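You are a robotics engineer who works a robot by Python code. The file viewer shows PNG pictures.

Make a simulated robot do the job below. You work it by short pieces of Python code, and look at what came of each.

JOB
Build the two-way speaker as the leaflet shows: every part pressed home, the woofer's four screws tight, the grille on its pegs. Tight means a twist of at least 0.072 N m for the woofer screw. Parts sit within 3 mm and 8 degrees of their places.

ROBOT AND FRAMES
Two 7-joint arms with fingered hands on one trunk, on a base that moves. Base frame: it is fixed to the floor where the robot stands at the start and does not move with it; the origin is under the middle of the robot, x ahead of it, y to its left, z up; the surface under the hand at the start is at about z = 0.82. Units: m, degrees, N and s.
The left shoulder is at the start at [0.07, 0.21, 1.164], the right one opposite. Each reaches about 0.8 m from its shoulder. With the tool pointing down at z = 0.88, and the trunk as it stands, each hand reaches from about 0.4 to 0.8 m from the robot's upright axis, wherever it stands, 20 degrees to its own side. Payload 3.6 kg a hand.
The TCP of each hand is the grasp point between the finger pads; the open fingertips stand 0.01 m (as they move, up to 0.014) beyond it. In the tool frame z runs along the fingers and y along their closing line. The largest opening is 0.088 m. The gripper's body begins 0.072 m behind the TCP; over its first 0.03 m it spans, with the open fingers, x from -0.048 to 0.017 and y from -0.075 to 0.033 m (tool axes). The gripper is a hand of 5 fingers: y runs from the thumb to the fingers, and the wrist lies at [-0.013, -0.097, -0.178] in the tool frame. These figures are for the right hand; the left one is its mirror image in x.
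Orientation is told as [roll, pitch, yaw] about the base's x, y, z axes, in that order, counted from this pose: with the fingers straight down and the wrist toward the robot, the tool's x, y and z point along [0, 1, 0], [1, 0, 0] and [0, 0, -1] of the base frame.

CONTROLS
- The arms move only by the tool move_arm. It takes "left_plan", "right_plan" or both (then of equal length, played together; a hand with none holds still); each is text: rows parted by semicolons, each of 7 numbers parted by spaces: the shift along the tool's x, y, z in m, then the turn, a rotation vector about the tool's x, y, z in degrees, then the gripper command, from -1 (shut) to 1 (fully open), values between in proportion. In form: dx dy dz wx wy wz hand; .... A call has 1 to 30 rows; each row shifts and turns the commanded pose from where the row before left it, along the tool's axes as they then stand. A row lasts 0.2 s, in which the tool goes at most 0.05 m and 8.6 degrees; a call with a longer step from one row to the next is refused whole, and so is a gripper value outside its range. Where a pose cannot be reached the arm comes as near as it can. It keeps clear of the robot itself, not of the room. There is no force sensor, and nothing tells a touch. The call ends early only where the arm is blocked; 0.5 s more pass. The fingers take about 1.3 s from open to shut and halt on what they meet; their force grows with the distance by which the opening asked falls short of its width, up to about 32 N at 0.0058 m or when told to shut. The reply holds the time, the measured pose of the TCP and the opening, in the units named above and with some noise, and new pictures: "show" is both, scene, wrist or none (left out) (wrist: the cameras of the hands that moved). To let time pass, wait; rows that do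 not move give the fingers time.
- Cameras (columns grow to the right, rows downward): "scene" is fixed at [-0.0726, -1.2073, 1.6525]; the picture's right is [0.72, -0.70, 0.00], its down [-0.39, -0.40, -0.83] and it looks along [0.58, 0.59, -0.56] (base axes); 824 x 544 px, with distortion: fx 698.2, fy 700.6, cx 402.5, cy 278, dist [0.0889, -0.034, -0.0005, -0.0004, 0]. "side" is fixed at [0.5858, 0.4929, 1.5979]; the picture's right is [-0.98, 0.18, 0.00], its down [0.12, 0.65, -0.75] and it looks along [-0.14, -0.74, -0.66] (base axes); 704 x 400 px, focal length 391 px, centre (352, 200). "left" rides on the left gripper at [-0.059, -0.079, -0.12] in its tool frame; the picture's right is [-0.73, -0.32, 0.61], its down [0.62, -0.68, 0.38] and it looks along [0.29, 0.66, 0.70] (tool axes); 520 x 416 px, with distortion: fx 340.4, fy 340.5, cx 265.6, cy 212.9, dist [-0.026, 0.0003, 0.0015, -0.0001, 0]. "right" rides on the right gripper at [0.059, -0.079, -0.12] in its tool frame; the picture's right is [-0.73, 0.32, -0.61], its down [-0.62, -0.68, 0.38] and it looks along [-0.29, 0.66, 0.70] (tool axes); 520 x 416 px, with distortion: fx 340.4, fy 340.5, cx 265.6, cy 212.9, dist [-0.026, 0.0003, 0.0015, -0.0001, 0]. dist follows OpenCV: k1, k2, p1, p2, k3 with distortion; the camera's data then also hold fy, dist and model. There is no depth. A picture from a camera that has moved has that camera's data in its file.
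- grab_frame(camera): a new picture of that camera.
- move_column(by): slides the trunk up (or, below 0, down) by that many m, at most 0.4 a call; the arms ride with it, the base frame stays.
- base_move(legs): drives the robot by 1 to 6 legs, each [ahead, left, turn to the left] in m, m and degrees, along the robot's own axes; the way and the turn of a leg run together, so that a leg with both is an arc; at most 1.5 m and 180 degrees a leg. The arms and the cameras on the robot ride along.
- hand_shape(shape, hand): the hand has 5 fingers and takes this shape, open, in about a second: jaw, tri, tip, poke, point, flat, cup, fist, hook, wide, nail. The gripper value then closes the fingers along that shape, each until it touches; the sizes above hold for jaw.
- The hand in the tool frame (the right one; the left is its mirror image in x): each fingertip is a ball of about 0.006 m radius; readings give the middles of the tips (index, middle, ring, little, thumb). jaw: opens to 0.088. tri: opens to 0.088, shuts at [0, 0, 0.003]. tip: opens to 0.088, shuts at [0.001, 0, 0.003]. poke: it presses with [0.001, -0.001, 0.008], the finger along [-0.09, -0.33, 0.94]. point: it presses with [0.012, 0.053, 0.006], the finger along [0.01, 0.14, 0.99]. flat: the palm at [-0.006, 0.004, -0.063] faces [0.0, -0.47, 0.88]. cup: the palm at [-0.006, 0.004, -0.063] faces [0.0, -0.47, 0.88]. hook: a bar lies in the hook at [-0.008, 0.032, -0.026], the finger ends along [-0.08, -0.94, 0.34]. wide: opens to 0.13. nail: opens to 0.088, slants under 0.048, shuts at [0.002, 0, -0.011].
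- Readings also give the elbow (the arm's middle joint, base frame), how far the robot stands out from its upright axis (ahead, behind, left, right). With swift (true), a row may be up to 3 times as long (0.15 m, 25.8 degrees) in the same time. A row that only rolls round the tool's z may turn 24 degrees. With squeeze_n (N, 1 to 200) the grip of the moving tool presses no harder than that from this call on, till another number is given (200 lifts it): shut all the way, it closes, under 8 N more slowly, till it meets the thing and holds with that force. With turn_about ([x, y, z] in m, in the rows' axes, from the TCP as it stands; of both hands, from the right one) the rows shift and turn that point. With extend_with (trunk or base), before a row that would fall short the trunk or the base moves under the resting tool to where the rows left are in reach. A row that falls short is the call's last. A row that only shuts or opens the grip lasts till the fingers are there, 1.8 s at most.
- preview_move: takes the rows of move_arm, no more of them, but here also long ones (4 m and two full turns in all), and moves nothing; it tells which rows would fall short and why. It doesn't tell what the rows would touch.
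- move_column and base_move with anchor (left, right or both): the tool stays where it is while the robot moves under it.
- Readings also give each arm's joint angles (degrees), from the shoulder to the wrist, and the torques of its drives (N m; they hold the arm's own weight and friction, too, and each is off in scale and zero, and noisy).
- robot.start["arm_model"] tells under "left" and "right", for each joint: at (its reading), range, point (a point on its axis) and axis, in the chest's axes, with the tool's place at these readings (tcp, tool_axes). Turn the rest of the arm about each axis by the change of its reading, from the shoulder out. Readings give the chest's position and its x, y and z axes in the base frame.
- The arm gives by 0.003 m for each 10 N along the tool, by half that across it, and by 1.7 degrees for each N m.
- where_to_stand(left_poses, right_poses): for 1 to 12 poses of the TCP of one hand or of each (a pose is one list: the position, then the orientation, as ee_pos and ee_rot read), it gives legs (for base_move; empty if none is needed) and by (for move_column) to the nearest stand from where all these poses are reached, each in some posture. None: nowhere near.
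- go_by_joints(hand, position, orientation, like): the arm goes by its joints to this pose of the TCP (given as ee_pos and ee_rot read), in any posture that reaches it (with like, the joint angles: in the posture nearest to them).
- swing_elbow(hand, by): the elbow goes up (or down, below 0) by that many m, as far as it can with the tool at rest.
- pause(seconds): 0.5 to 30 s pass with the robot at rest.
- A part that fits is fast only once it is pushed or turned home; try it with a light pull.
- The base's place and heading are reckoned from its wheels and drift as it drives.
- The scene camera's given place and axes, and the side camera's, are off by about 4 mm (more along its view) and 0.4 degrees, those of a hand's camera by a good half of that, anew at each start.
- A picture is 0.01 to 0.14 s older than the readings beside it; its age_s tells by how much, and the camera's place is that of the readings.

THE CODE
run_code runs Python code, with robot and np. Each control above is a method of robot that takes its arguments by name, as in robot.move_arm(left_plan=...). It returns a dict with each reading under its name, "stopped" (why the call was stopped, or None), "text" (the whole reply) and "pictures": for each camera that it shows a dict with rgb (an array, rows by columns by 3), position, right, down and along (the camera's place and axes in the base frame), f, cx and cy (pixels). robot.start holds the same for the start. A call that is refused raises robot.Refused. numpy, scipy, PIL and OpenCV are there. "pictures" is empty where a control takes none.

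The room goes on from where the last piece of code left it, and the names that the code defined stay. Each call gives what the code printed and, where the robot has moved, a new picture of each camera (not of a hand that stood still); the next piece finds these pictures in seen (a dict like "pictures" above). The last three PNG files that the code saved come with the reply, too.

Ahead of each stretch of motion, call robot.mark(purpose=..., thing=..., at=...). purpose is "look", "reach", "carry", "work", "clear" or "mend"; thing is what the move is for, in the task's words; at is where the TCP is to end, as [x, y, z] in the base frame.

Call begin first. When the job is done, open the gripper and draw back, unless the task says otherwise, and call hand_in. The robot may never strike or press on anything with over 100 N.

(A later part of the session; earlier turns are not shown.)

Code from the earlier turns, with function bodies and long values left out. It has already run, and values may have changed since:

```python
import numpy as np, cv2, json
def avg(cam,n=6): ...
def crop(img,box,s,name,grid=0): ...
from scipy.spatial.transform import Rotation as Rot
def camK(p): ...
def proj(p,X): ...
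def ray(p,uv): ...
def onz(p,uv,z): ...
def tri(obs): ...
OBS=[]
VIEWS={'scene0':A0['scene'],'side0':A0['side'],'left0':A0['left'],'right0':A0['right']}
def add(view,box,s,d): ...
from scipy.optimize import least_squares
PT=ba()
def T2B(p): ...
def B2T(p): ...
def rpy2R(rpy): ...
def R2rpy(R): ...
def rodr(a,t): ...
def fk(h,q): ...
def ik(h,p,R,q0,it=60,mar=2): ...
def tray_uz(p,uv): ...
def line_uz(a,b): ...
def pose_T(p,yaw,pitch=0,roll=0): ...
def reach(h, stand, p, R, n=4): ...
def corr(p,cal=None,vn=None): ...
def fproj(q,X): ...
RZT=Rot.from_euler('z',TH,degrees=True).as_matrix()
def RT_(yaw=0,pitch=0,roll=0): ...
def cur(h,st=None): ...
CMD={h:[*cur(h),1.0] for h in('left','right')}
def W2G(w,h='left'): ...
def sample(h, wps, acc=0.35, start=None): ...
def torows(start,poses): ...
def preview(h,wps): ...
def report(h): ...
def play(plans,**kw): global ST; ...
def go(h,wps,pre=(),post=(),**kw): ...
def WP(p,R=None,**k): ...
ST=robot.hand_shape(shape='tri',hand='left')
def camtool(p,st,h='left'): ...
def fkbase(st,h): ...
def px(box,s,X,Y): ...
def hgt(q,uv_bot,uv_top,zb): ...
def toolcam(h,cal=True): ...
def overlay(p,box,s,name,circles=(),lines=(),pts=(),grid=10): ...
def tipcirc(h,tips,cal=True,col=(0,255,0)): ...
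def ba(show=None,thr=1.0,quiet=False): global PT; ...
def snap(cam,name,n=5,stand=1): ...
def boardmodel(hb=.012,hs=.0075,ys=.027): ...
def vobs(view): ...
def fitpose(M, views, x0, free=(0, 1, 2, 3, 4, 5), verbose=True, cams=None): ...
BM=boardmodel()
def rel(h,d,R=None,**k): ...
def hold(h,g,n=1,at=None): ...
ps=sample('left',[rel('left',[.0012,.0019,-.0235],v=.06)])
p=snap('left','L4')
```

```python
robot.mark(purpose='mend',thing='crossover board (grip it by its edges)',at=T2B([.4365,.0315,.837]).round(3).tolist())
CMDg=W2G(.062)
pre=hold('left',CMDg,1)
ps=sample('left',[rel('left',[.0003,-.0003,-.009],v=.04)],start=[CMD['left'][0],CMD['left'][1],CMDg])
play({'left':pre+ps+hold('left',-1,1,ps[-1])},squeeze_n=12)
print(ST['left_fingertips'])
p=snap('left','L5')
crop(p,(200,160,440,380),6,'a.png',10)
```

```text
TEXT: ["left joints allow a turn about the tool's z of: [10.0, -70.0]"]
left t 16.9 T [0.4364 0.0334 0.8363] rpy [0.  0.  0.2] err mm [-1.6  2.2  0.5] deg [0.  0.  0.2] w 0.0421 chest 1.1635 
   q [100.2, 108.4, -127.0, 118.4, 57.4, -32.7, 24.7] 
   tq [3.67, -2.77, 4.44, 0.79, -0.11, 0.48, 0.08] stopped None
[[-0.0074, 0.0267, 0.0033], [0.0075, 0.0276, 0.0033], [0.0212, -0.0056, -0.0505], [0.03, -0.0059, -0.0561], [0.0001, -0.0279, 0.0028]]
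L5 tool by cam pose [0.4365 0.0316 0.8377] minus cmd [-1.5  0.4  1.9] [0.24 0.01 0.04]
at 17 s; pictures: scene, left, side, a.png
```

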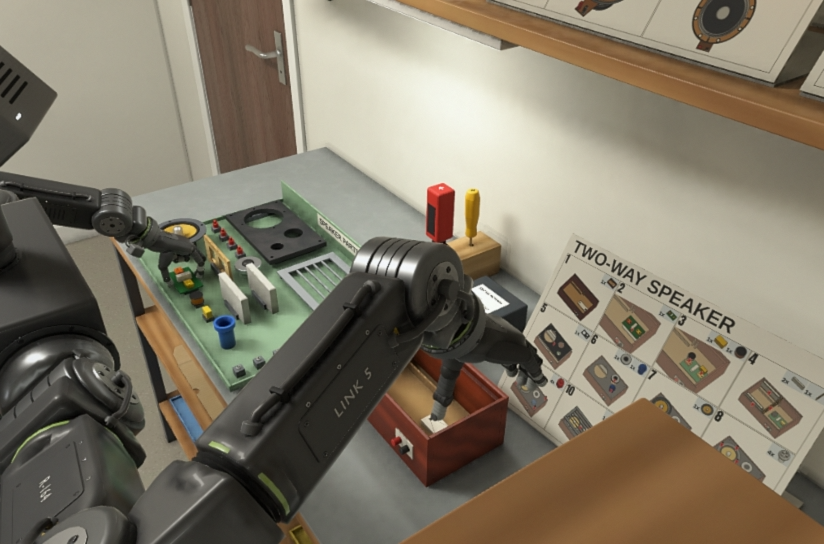

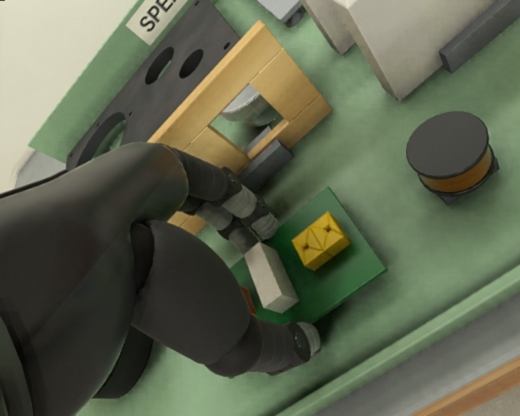

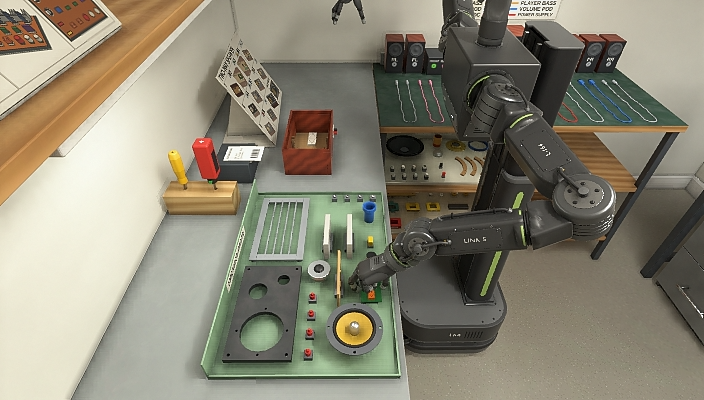

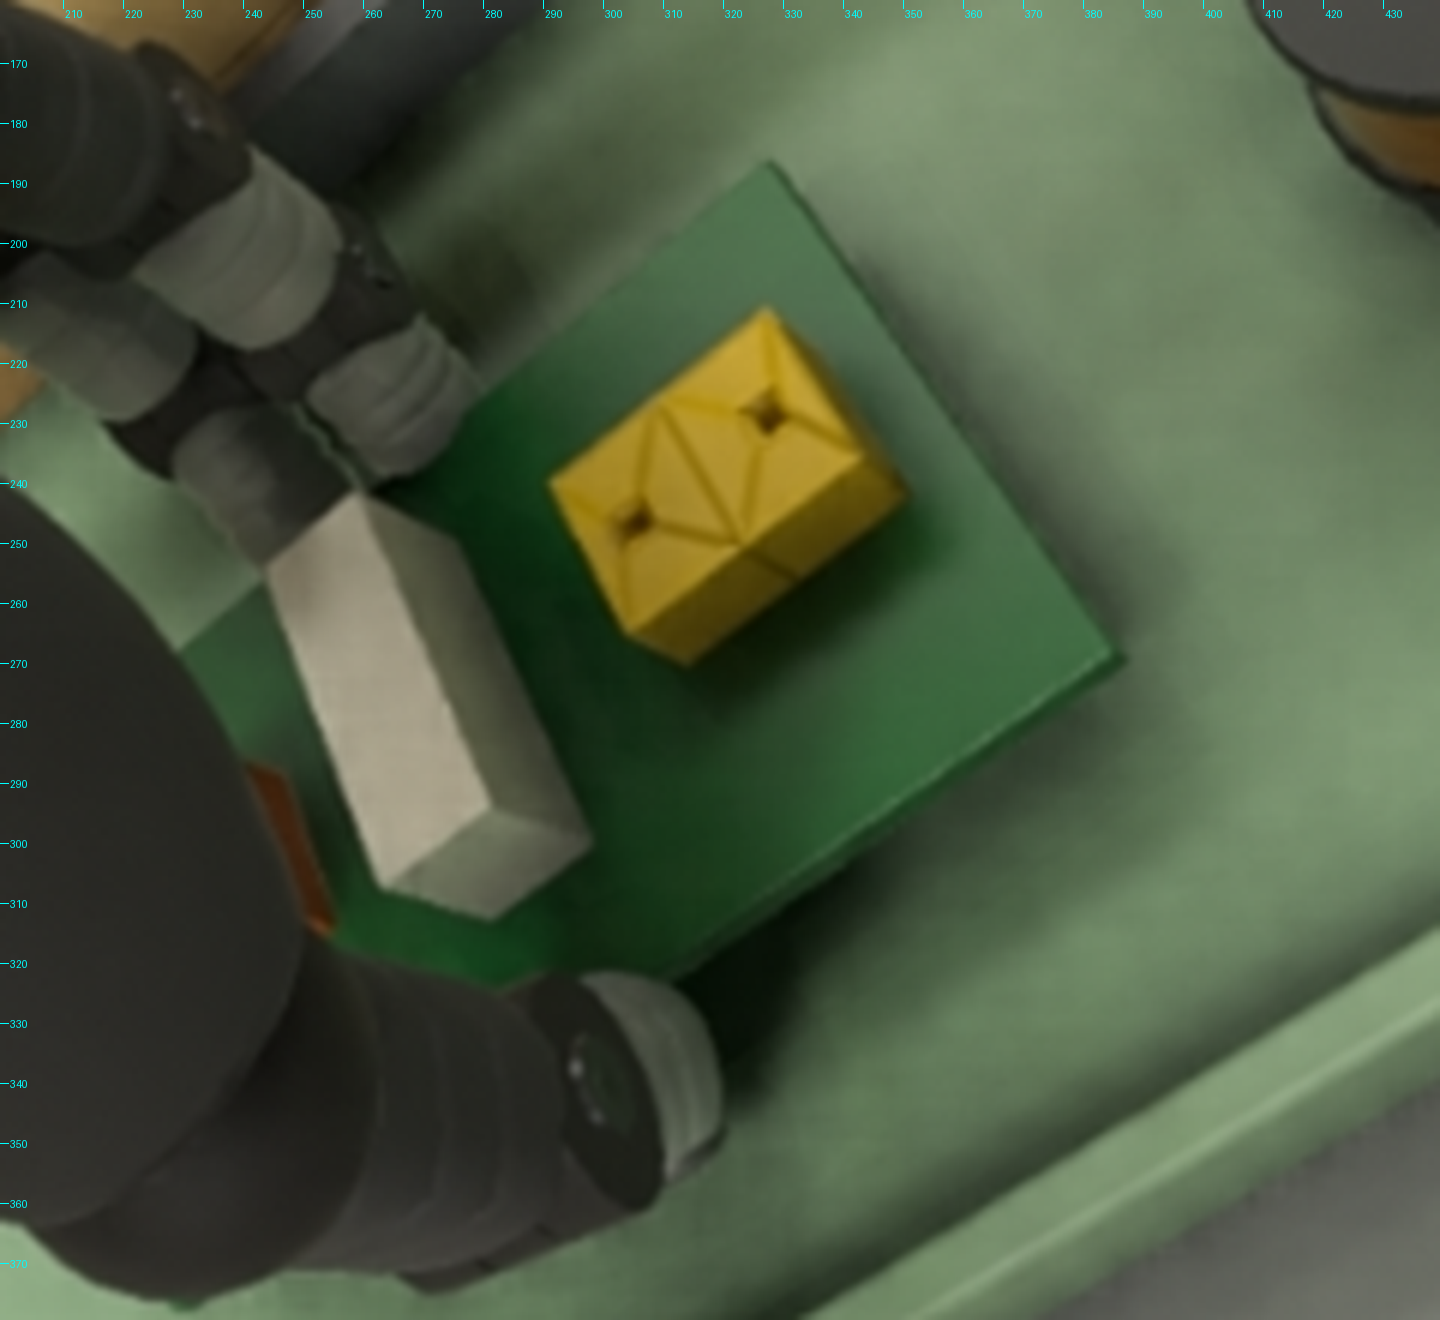

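```python
robot.mark(purpose='carry',thing='crossover board',at=T2B([.62,-.605,.848]).round(3).tolist())
go('left',[rel('left',[0,0,.018],v=.04,b=.005),rel('left',[0,0,.06],v=.12)])
print(ST['left_fingertips'])
p=snap('left','L6'); s=snap('scene','S6',6)
crop(p,(200,160,440,380),6,'a.png',10)
crop(s,(140,210,240,320),10,'b.png',10)
crop(p,(290,230,470,416),6,'c.png',10)
```

```text
TEXT: ["left joints allow a turn about the tool's z of: [90.0, -60.0]"]
left t 18.5 T [0.436  0.0335 0.8965] rpy [0.  0.  0.1] err mm [-1.9  2.3  0.7] deg [0.  0.  0.1] w 0.0419 chest 1.1634 
   q [98.5, 112.5, -113.7, 123.1, 67.6, -42.7, 17.7] 
   tq [2.51, -1.67, 4.92, 0.79, -0.03, 0.51, 0.03] stopped None
[[-0.0074, 0.0267, 0.0033], [0.0075, 0.0276, 0.0033], [0.0213, -0.0045, -0.0552], [0.0311, -0.0047, -0.0592], [0.0001, -0.0279, 0.0028]]
L6 tool by cam pose [0.4362 0.0316 0.896 ] minus cmd [-1.8  0.4  0.2] [0.35 0.05 0.05]
at 19 s; pictures: scene, left, side, a.png, b.png, c.png
```

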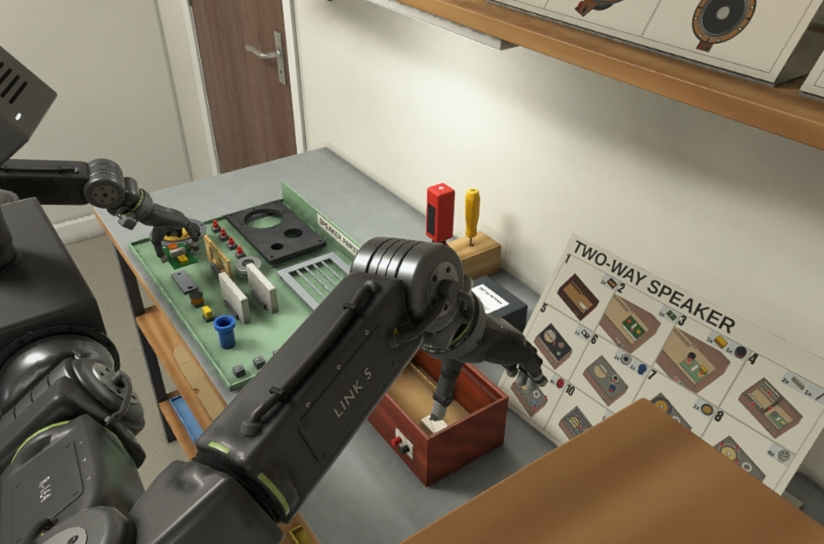

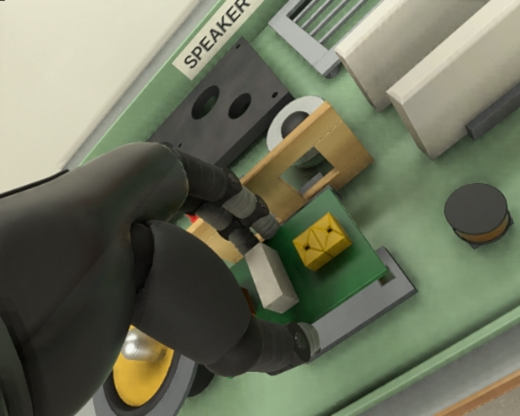

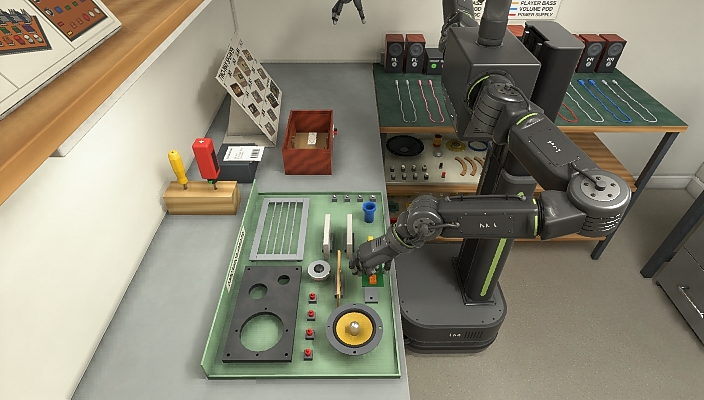

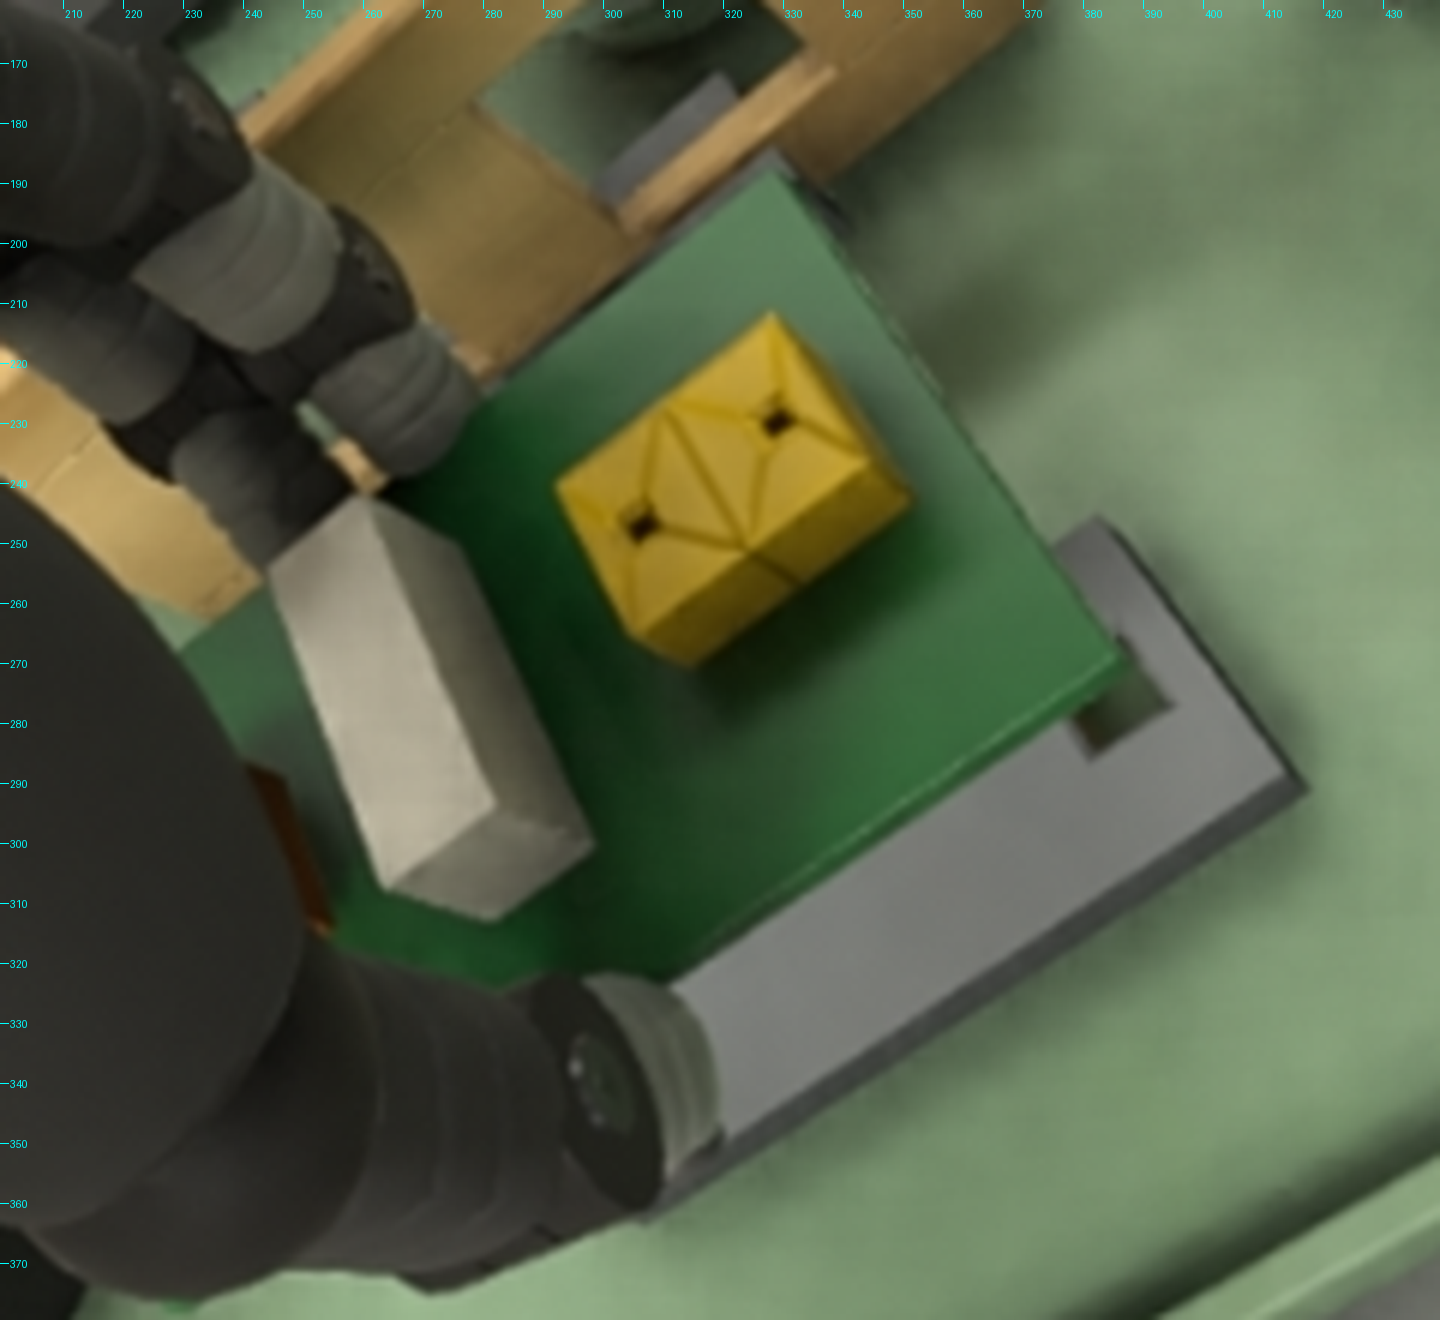

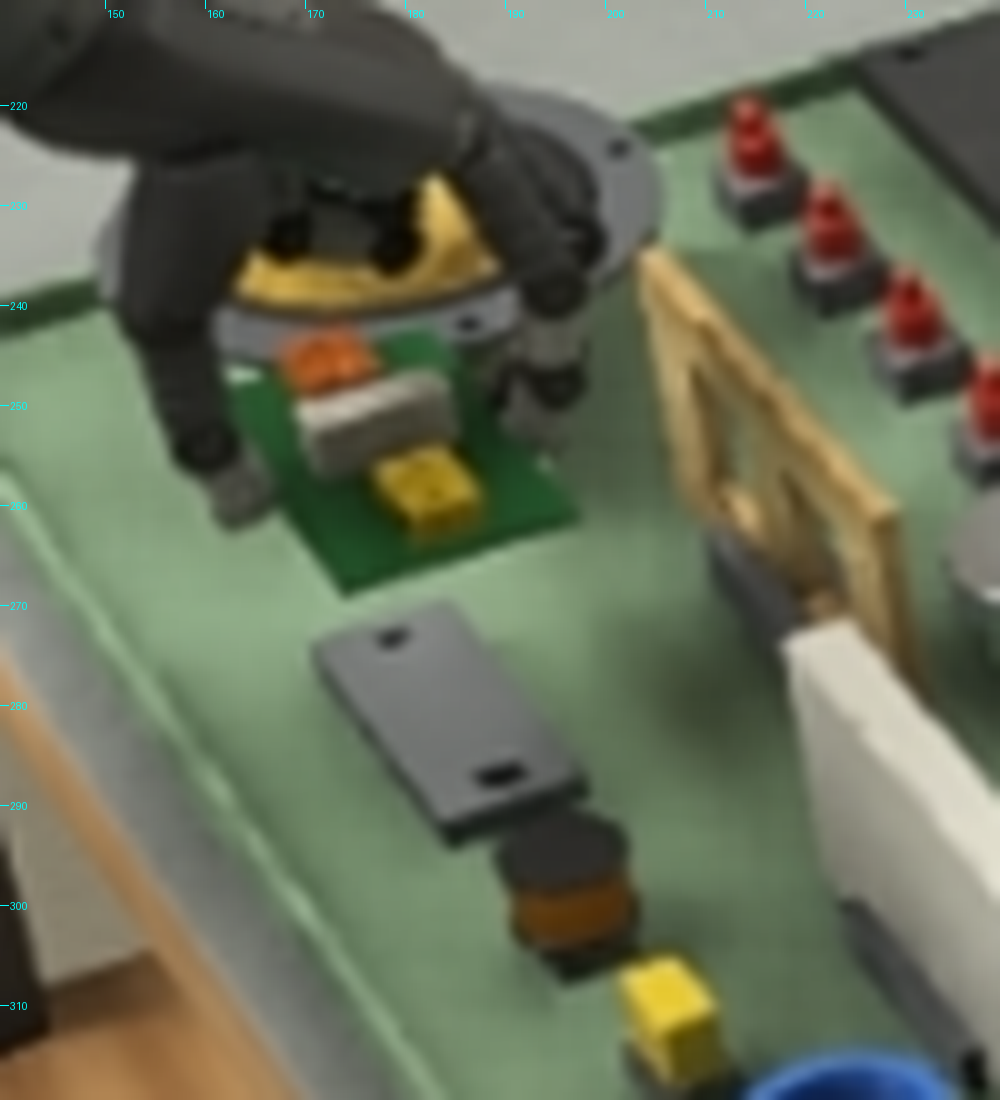

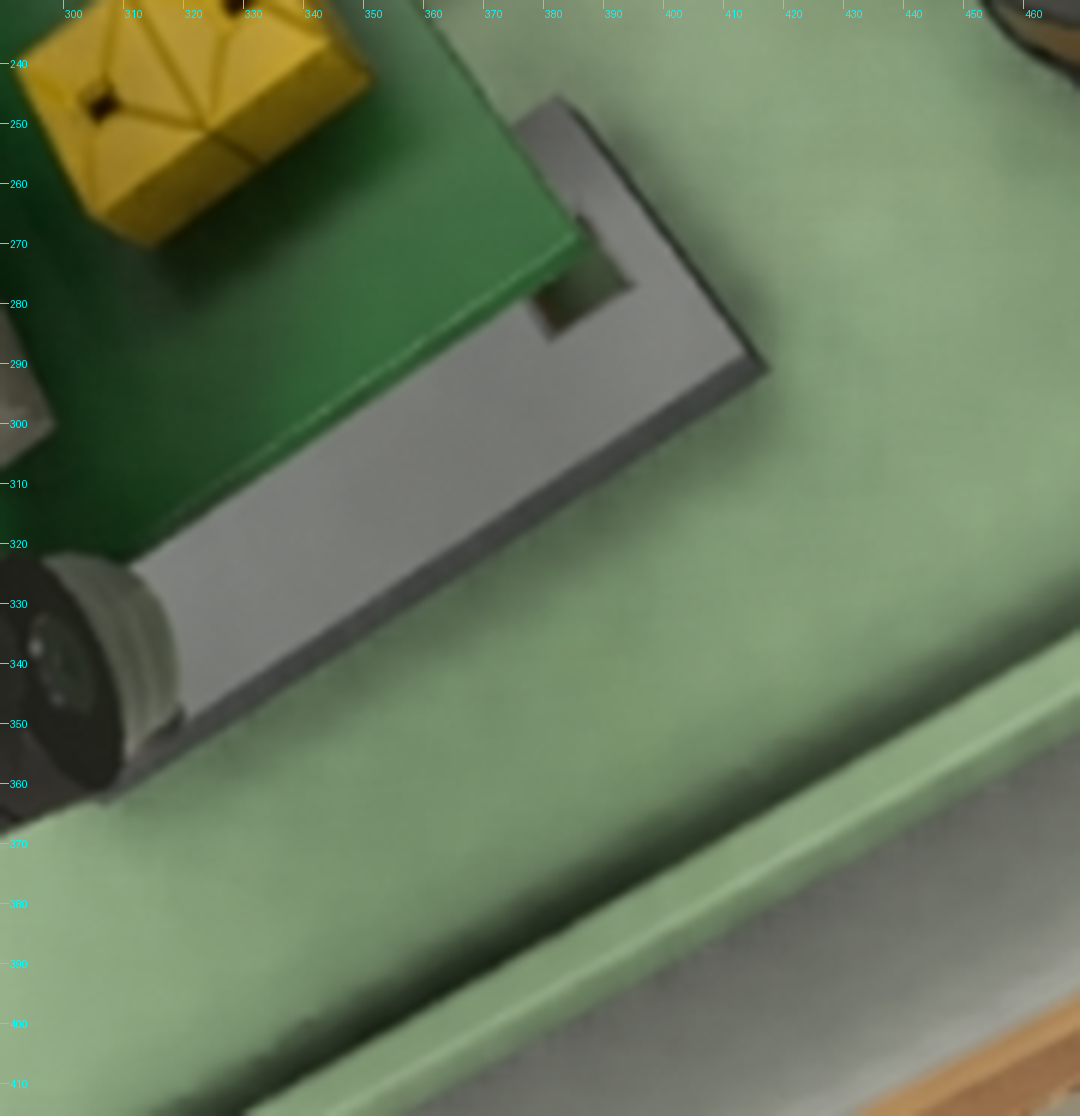

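```python
def addtmp(view,box,s,d):
    TMP.setdefault(view,{}).update({n:np.array(px(box,s,*XY)) for n,XY in d.items()})
TMP={}
def vobs(view):
    o={n:uv for n,v,uv in OBS if v==view}; o.update(TMP.get(view,{})); return o
addtmp('L5',(200,160),6,dict(xo_pm=(768,158),xo_mm=(1113,650),yh_m=(768,415),yh_p=(635,521),ys_pm=(766,305),ys_pp=(548,483),ys_mp=(625,633),ys_mm=(865,454),wbb_mm=(594,843),wbb_mp=(490,921),wb_mm=(491,805),wb_mp=(381,888),wb_pm=(357,490),wb_pp=(266,568)))
addtmp('L6',(200,160),6,dict(xo_pm=(773,166),xo_mm=(1117,650),yh_m=(776,421),yh_p=(643,525),ys_pm=(773,311),ys_pp=(553,485),ys_mp=(632,635),ys_mm=(872,459),wbb_mm=(597,845),wbb_mp=(490,922),wb_mm=(495,804),wb_mp=(384,889),wb_pm=(361,492),wb_pp=(268,569)))
def fittool(M,view,x0,h='left',free=(0,1,2,3,4,5)):
    # pose of a held part with the tool standing at the table origin in the orientation of this view
    p=VIEWS[view]; Rt=p['cmd'][1]; q=dict(toolcam(h)); K,d,Rc,c=camK(q)
    q['position']=Rt@c; q['right'],q['down'],q['along']=Rc@Rt.T
    return fitpose(M,[view],x0,free=free,cams=[q])
for v in('L5','L6'): xb=fittool(BM,v,[0,0,-.002,0,0,0])
q=corr(VIEWS['L6'])
for XY in((579,212),(637,285),(551,340),(558,94),(748,353)): print(B2T(onz(q,px((290,230),6,*XY),.8333))-[.4365,.0314,0])
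sq=corr(VIEWS['S6']); print(B2T(onz(sq,[px((140,210),10,392,637),px((140,210),10,500,773)],.8333))-[.4365,.0314,0])
print([B2T(PT[n]) for n in('sock1','so_pp','so_mp','c_pm','c_mm')])
wps=[WP([.47,0.0,.94],RT_(0),b=.04),WP([.60,-.45,.985],RT_(0),b=.08),WP([.621,-.600,.965],RT_(0))]
preview('left',wps)
go('left',wps)
p=snap('left','L7'); 
crop(p,(200,140,520,416),4.5,'a.png',10)
```

```text
['L5'] pose [-0.0006 -0.0002 -0.0017] [0.23 0.56 0.26] rms 0.31 sd [0.16 0.1  0.21 0.33 0.3  0.17] []
['L6'] pose [-0.0006 -0.     -0.002 ] [1.56 0.76 0.6 ] rms 0.36 sd [0.2  0.12 0.27 0.38 0.37 0.19] [('yh_p', [-1.0, -0.2])]
[ 0.0032 -0.0344  0.8333]
[-0.0054 -0.0349  0.8333]
[-0.0051 -0.0258  0.8333]
[ 0.014  -0.0391  0.8333]
[-0.0157 -0.0393  0.8333]
[[-0.0012  0.0295  0.8333]
 [-0.0003 -0.0304  0.8333]]
[array([ 0.6196, -0.5749,  0.8414]), array([ 0.6336, -0.5676,  0.8422]), array([ 0.6056, -0.5682,  0.8419]), array([ 0.6957, -0.6656,  0.9198]), array([ 0.5468, -0.667 ,  0.9209])]
19 rows
every row is in reach
left fingertips at the last pose, as now bent (base frame): [[0.532, -0.707, 0.963], [0.535, -0.694, 0.963], [0.506, -0.674, 1.021], [0.507, -0.664, 1.025], [0.479, -0.691, 0.963]]
TEXT: ["left joints allow a turn about the tool's z of: [110.0, -20.0]"]
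left t 23.6 T [ 0.6196 -0.5987  0.9648] rpy [0.  0.  0.2] err mm [-1.4  1.3 -0.2] deg [0.  0.  0.2] w 0.041 chest 1.1659 
   q [94.9, -11.9, -100.4, 69.4, 61.0, -76.8, 87.3] 
   tq [18.72, 0.44, 4.29, -1.03, -0.48, 0.01, 0.07] stopped None
L7 tool by cam pose [ 0.6184 -0.6007  0.9672] minus cmd [-2.6 -0.7  2.2] [ 0.32 -0.05 -0.05]
at 24 s; pictures: scene, left, side, a.png
```

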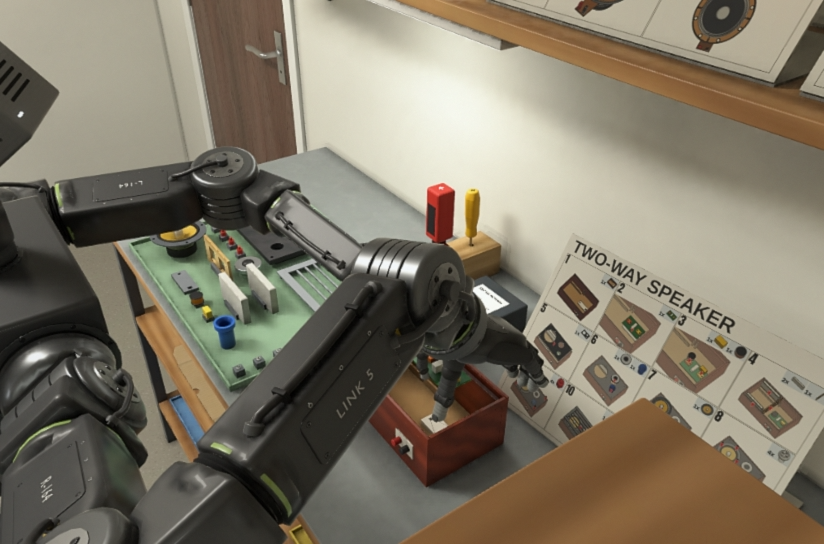

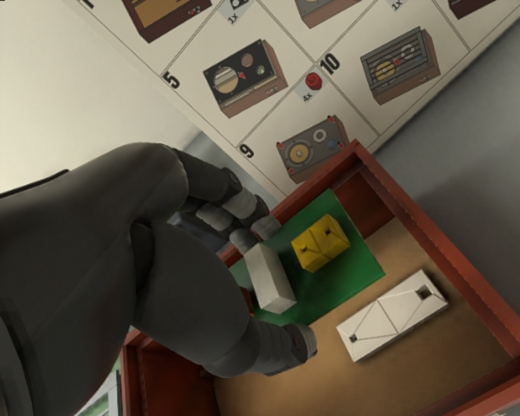

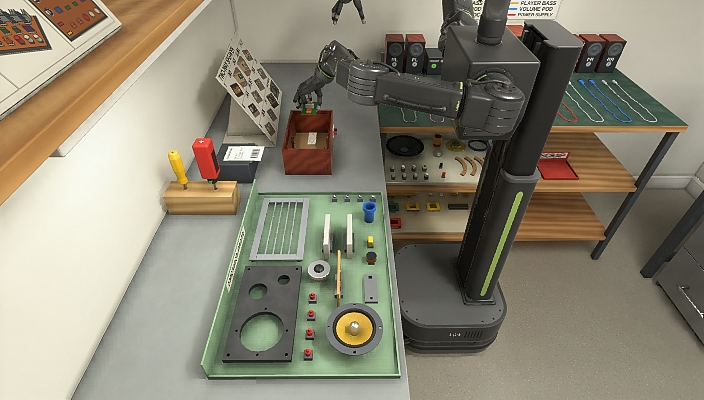

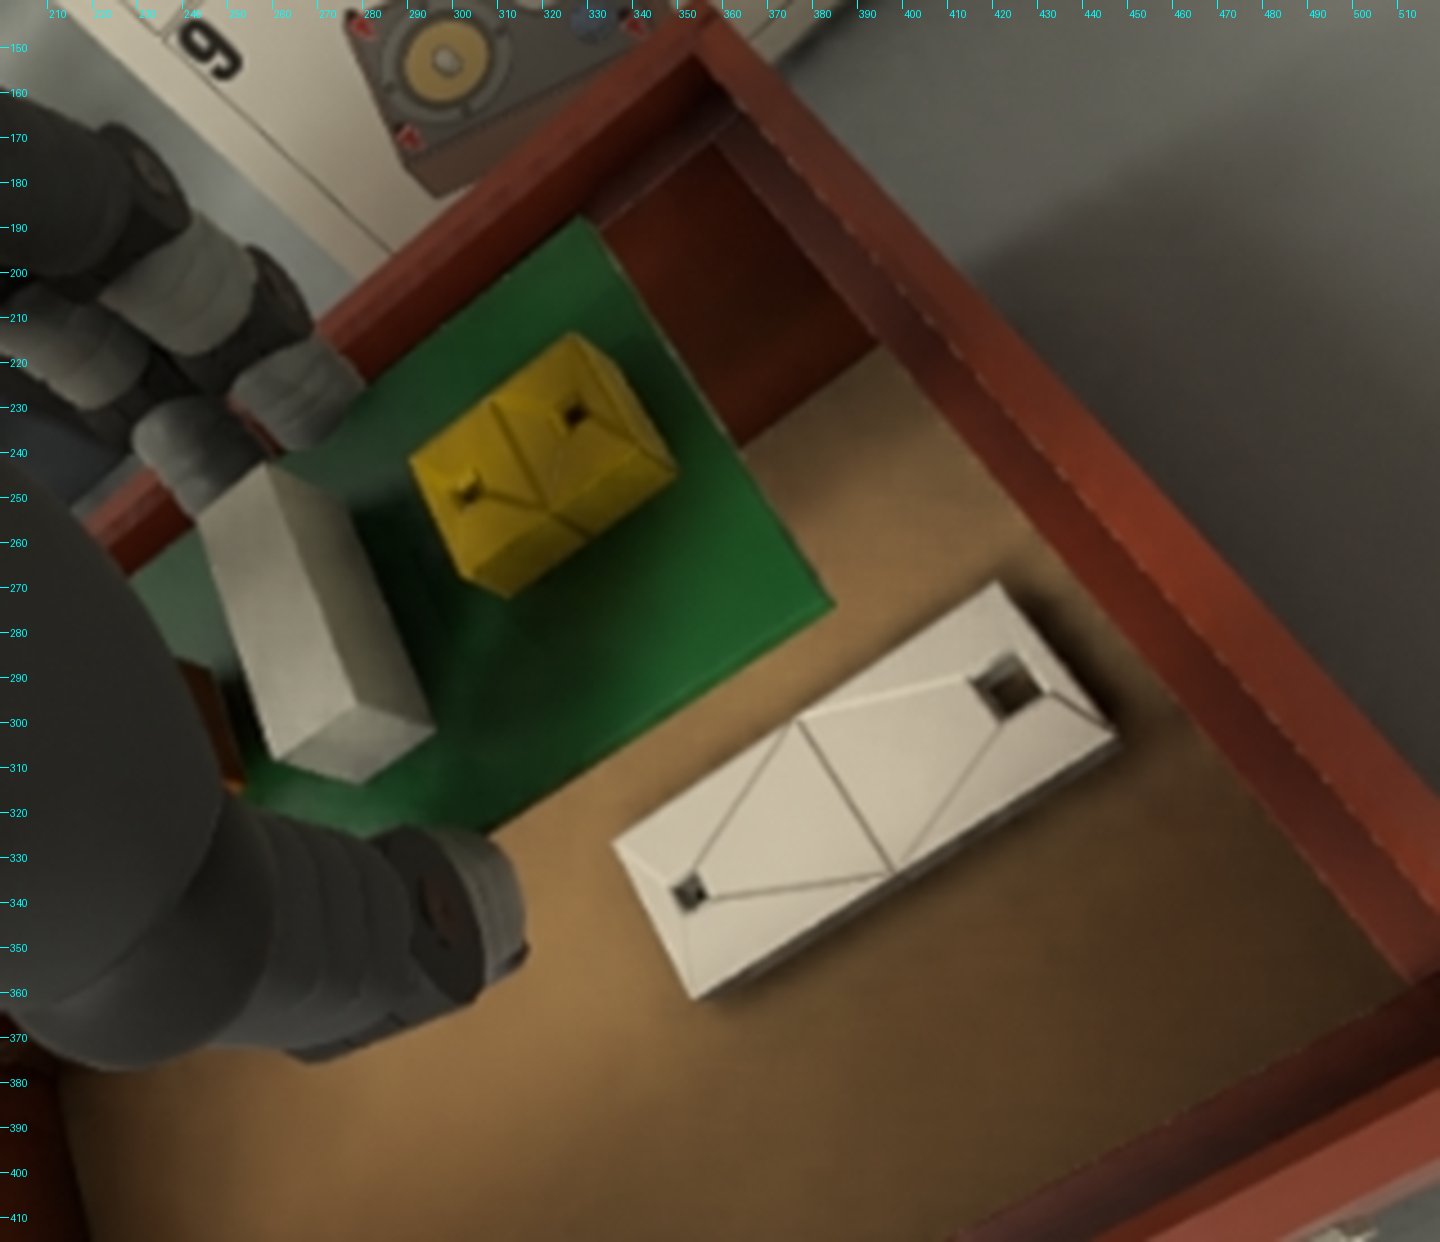

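```python
crop(p,(230,170,400,340),8,'a.png',10)
crop(p,(325,255,460,370),10,'b.png',10)
add('L7',(200,140),4.5,dict(so_pp=(611,843),so_mp=(694,1000),so_pm=(997,580),so_mm=(1117,735),sock1=(689,892),sock2=(1008,686),c_pm=(702,0),ci_pm=(694,54)))
OBS[:]=[o for o in OBS if not(o[0]=='c_pm' and o[1]=='L7')]
crop(p,(280,100,420,200),8,'c.png',10)
```

```text
at 24 s; pictures: a.png, b.png, c.png
```

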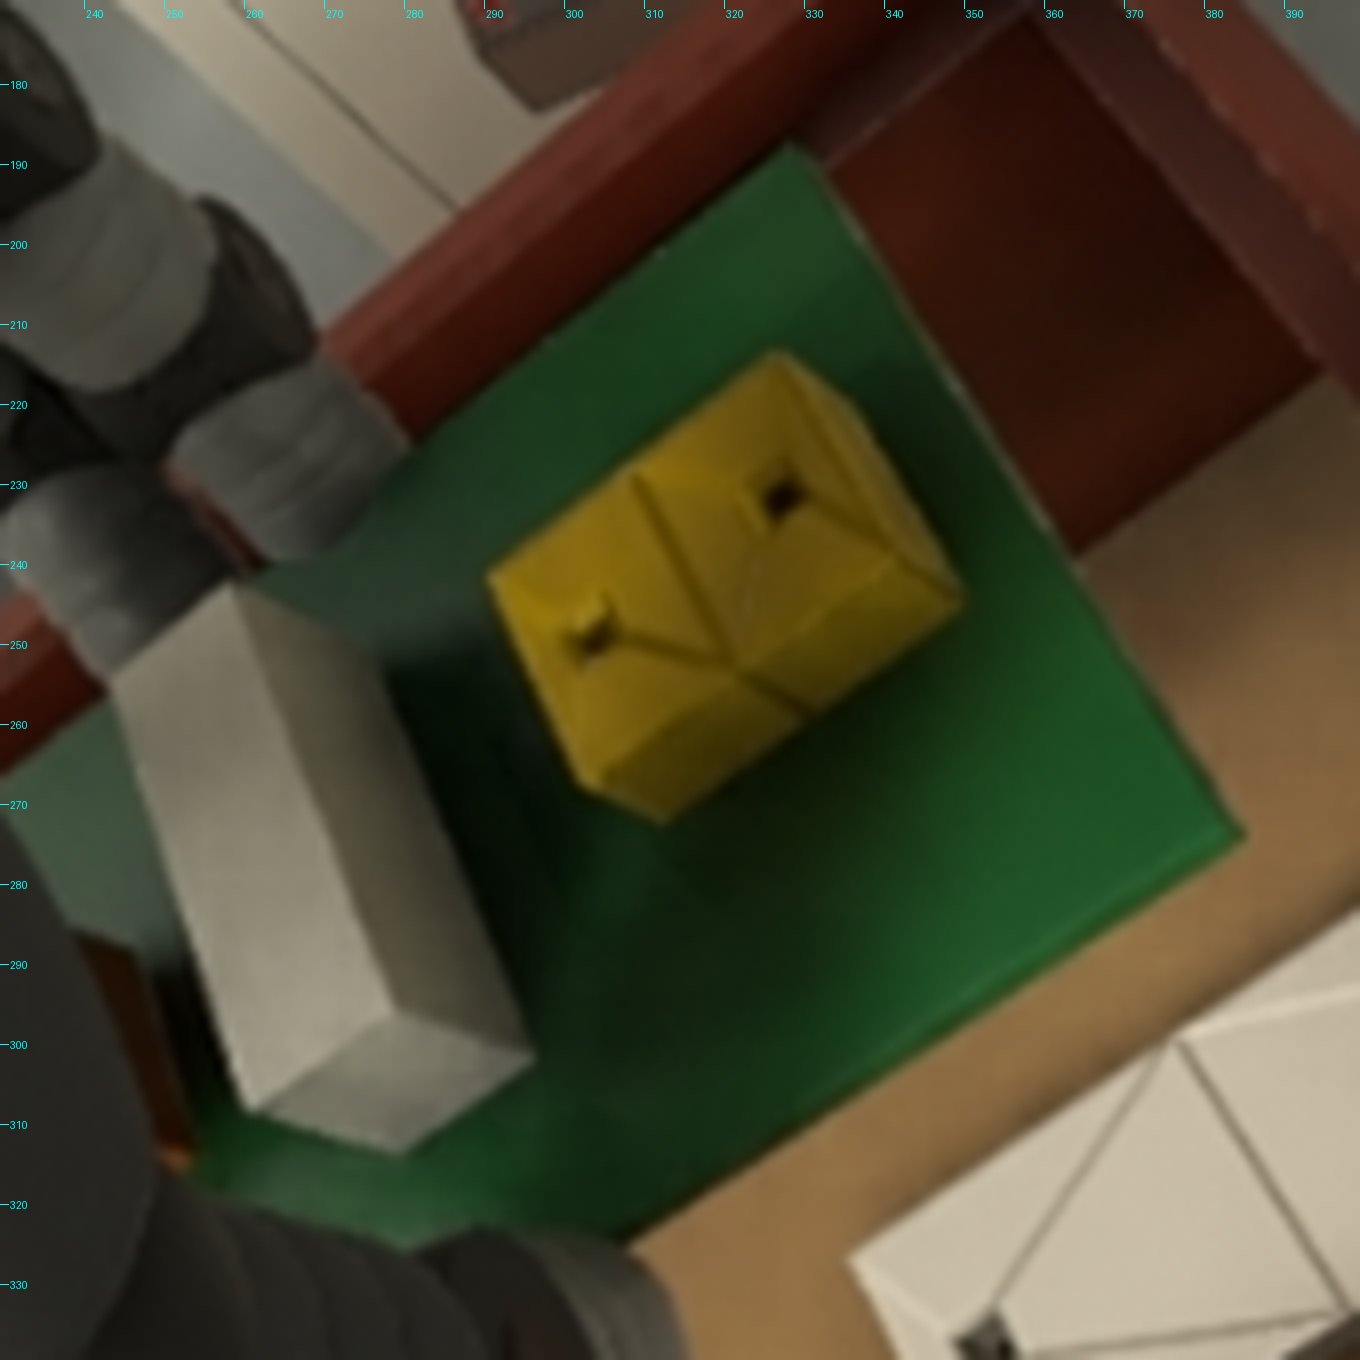

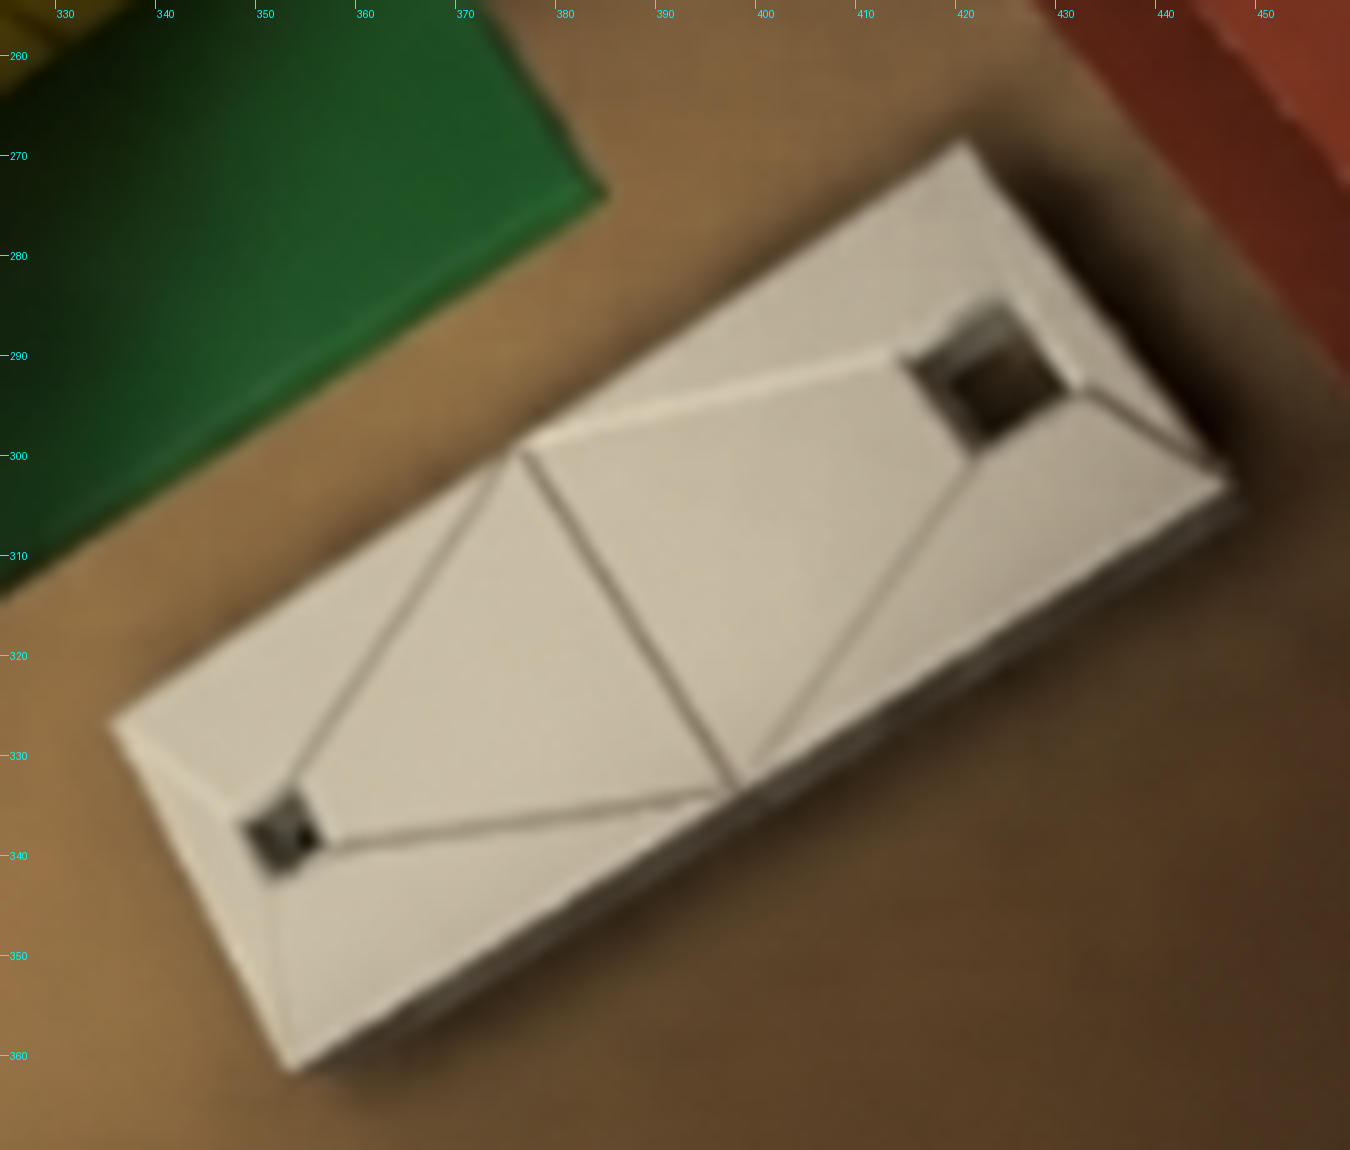

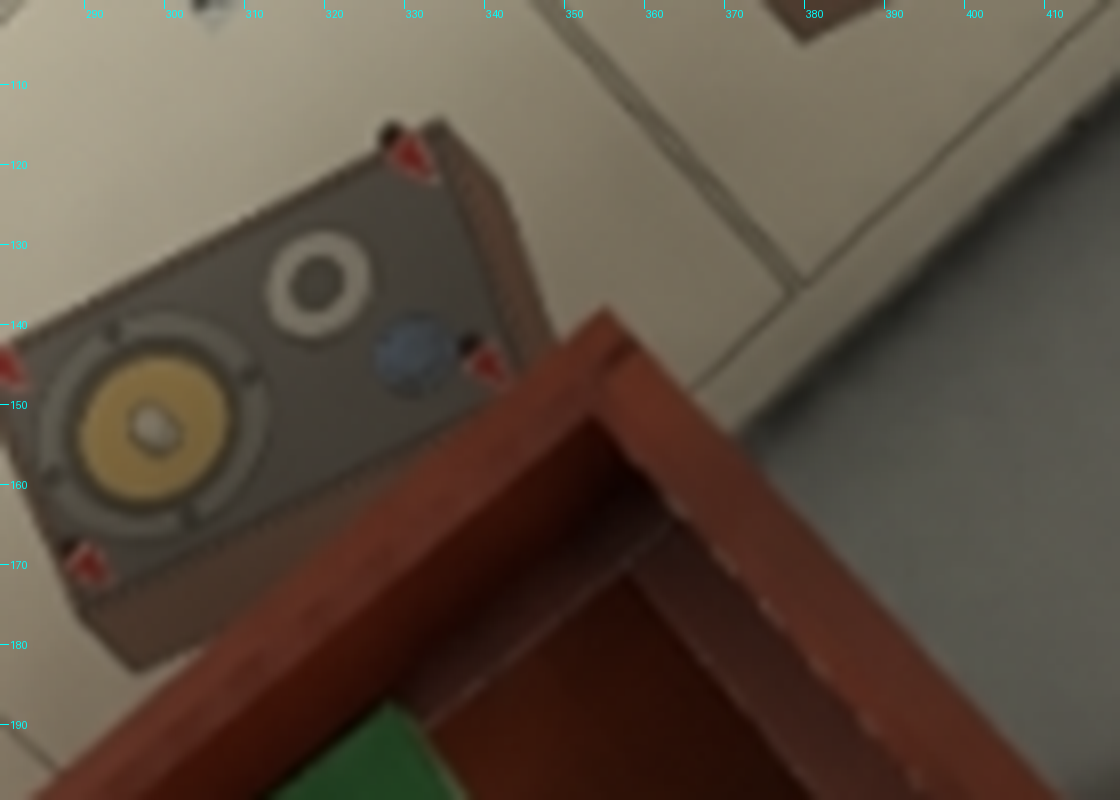

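```python
add('L7',(325,255),10,dict(so_pp=(107,722),so_mp=(289,1076),so_pm=(963,136),so_mm=(1234,484),sock1=(283,834),sock2=(988,376),so_pc=(515,440),so_mc=(741,790)))
add('L7',(280,100),8,dict(c_pm=(605,305),cl_pm=(624,572)))
OBS[:]=[o for o in OBS if not(o[0]=='ci_pm')]
addtmp('L7',(230,170),8,dict(xo_pm=(791,140),xo_mm=(1228,822),yh_m=(781,495),yh_p=(593,636),ys_pm=(778,347),ys_pp=(486,576),ys_mp=(581,781),ys_mm=(899,555),wbb_mm=(537,1056),wbb_mp=(400,1157),wb_mm=(396,1009),wb_mp=(248,1110),wb_pm=(231,583),wb_pp=(108,683)))
xb=fittool(BM,'L7',[0,0,-.002,0,0,0])
ba(show=['so','c_'])
SM={'so_pp':[.014,.038,0],'so_mp':[-.014,.038,0],'so_pm':[.014,-.038,0],'so_mm':[-.014,-.038,0],'sock1':[0,.03,0],'sock2':[0,-.03,0],'so_pc':[.014,0,0],'so_mc':[-.014,0,0]}
SM={k:np.array(v) for k,v in SM.items()}
q0=corr(VIEWS['L7'],vn=np.zeros(6))
xs=fitpose(SM,['L7'],[.62,-.605,.842,0,0,0],free=(0,1,2,5),cams=[q0])
for n,uv in vobs('L7').items():
    if n.startswith('so'): print(n,B2T(onz(q0,uv,xs[2]))-xs[:3])
print('socket rel tool',xs[:3]-B2T(VIEWS['L7']['tool'][0]))
```

```text
['L7'] pose [-0.0005  0.0006 -0.0019] [-0.49  0.72 -1.45] rms 0.38 sd [0.21 0.13 0.27 0.39 0.38 0.19] [('wbb_mp', [-1.0, 0.0])]
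scene [ 1.1  1.  -5.5] [ 0.45 -0.14 -0.04]
side [ 1.8 -0.4  0.5] [ 0.06 -0.07  0.15]
left [ 0.5 -0.4  1.8] [ 0.26  0.13 -0.03]
right [1.1 0.6 1. ] [ 0.17 -0.19 -0.1 ]
st0 [-1.921  -0.3558] 0.28020990327470713
 vn L2 [ 0.2 -0.6  0.7] [ 0.04 -0.01 -0.03]
 vn L3 [ 0.1  0.3 -0.2] [ 0.01 -0.01  0.04]
 vn L7 [-0.3  0.2  0.3] [0.01 0.02 0.01]
c_mm [ 0.5465 -0.6677  0.9207] []
c_mp [ 0.543  -0.42    0.9215] [('side0', [-1.1, -0.2])]
c_pm [ 0.6955 -0.6669  0.9199] []
c_pp [ 0.6933 -0.417   0.9216] []
rib0 [ 0.667  -0.4293  0.8459] [('scene0', [1.3, -0.1])]
so_mm [ 0.6055 -0.6444  0.842 ] []
so_mp [ 0.6055 -0.5683  0.8414] []
so_pm [ 0.6341 -0.6443  0.8414] []
so_pp [ 0.6334 -0.5681  0.8418] []
sock1 [ 0.6197 -0.576   0.8412] []
['L7'] pose [ 0.6193 -0.6068  0.8421] [0.  0.  0.2] rms 0.23 sd [0.19 0.15 0.59 0.13] []
so_pp [0.0138 0.0382 0.    ]
so_mp [-0.0142  0.0379  0.    ]
so_pm [ 0.0143 -0.038   0.    ]
so_mm [-0.0141 -0.0381  0.    ]
sock1 [-0.0001  0.0299  0.    ]
sock2 [-0.0001 -0.0297  0.    ]
so_pc [0.0142 0.0001 0.    ]
so_mc [-0.0139 -0.0003  0.    ]
socket rel tool [ 0.001  -0.0061 -0.1251]
at 24 s; pictures: none, as the robot has not moved
```

```python
def Rd(h,rx=0,ry=0,rz=0): return RZT@Rot.from_rotvec([rx,ry,rz],degrees=True).as_matrix()@RZT.T@CMD[h][1]
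Rn=Rd('left',.6,0,1.65)
go('left',[rel('left',[.0015,-.0067,-.03],Rn,v=.1,b=.01),rel('left',[.0015,-.0067,-.086],Rn,v=.1)])
print(ST['left_fingertips'])
p=snap('left','L8')
crop(p,(230,170,420,350),7.5,'a.png',10)
```

```text
TEXT: ["left joints allow a turn about the tool's z of: [100.0, -10.0]"]
left t 25.2 T [ 0.6206 -0.6057  0.8794] rpy [ 0.7 -0.1  1.7] err mm [-1.9  1.   0.4] deg [ 0.1 -0.1  0.1] w 0.041 chest 1.1621 
   q [81.6, -15.4, -100.3, 61.2, 48.7, -75.1, 87.6] 
   tq [18.06, -2.23, 3.66, -0.06, -0.58, 0.1, 0.06] stopped None
[[-0.0074, 0.0267, 0.0033], [0.0073, 0.0269, 0.0042], [0.0209, -0.0039, -0.0549], [0.0311, -0.0047, -0.0592], [0.0003, -0.0276, 0.0025]]
L8 tool by cam pose [ 0.621  -0.6067  0.88  ] minus cmd [-1.5 -0.   1. ] [ 0.32  0.01 -0.04]
at 25 s; pictures: scene, left, side, a.png
```

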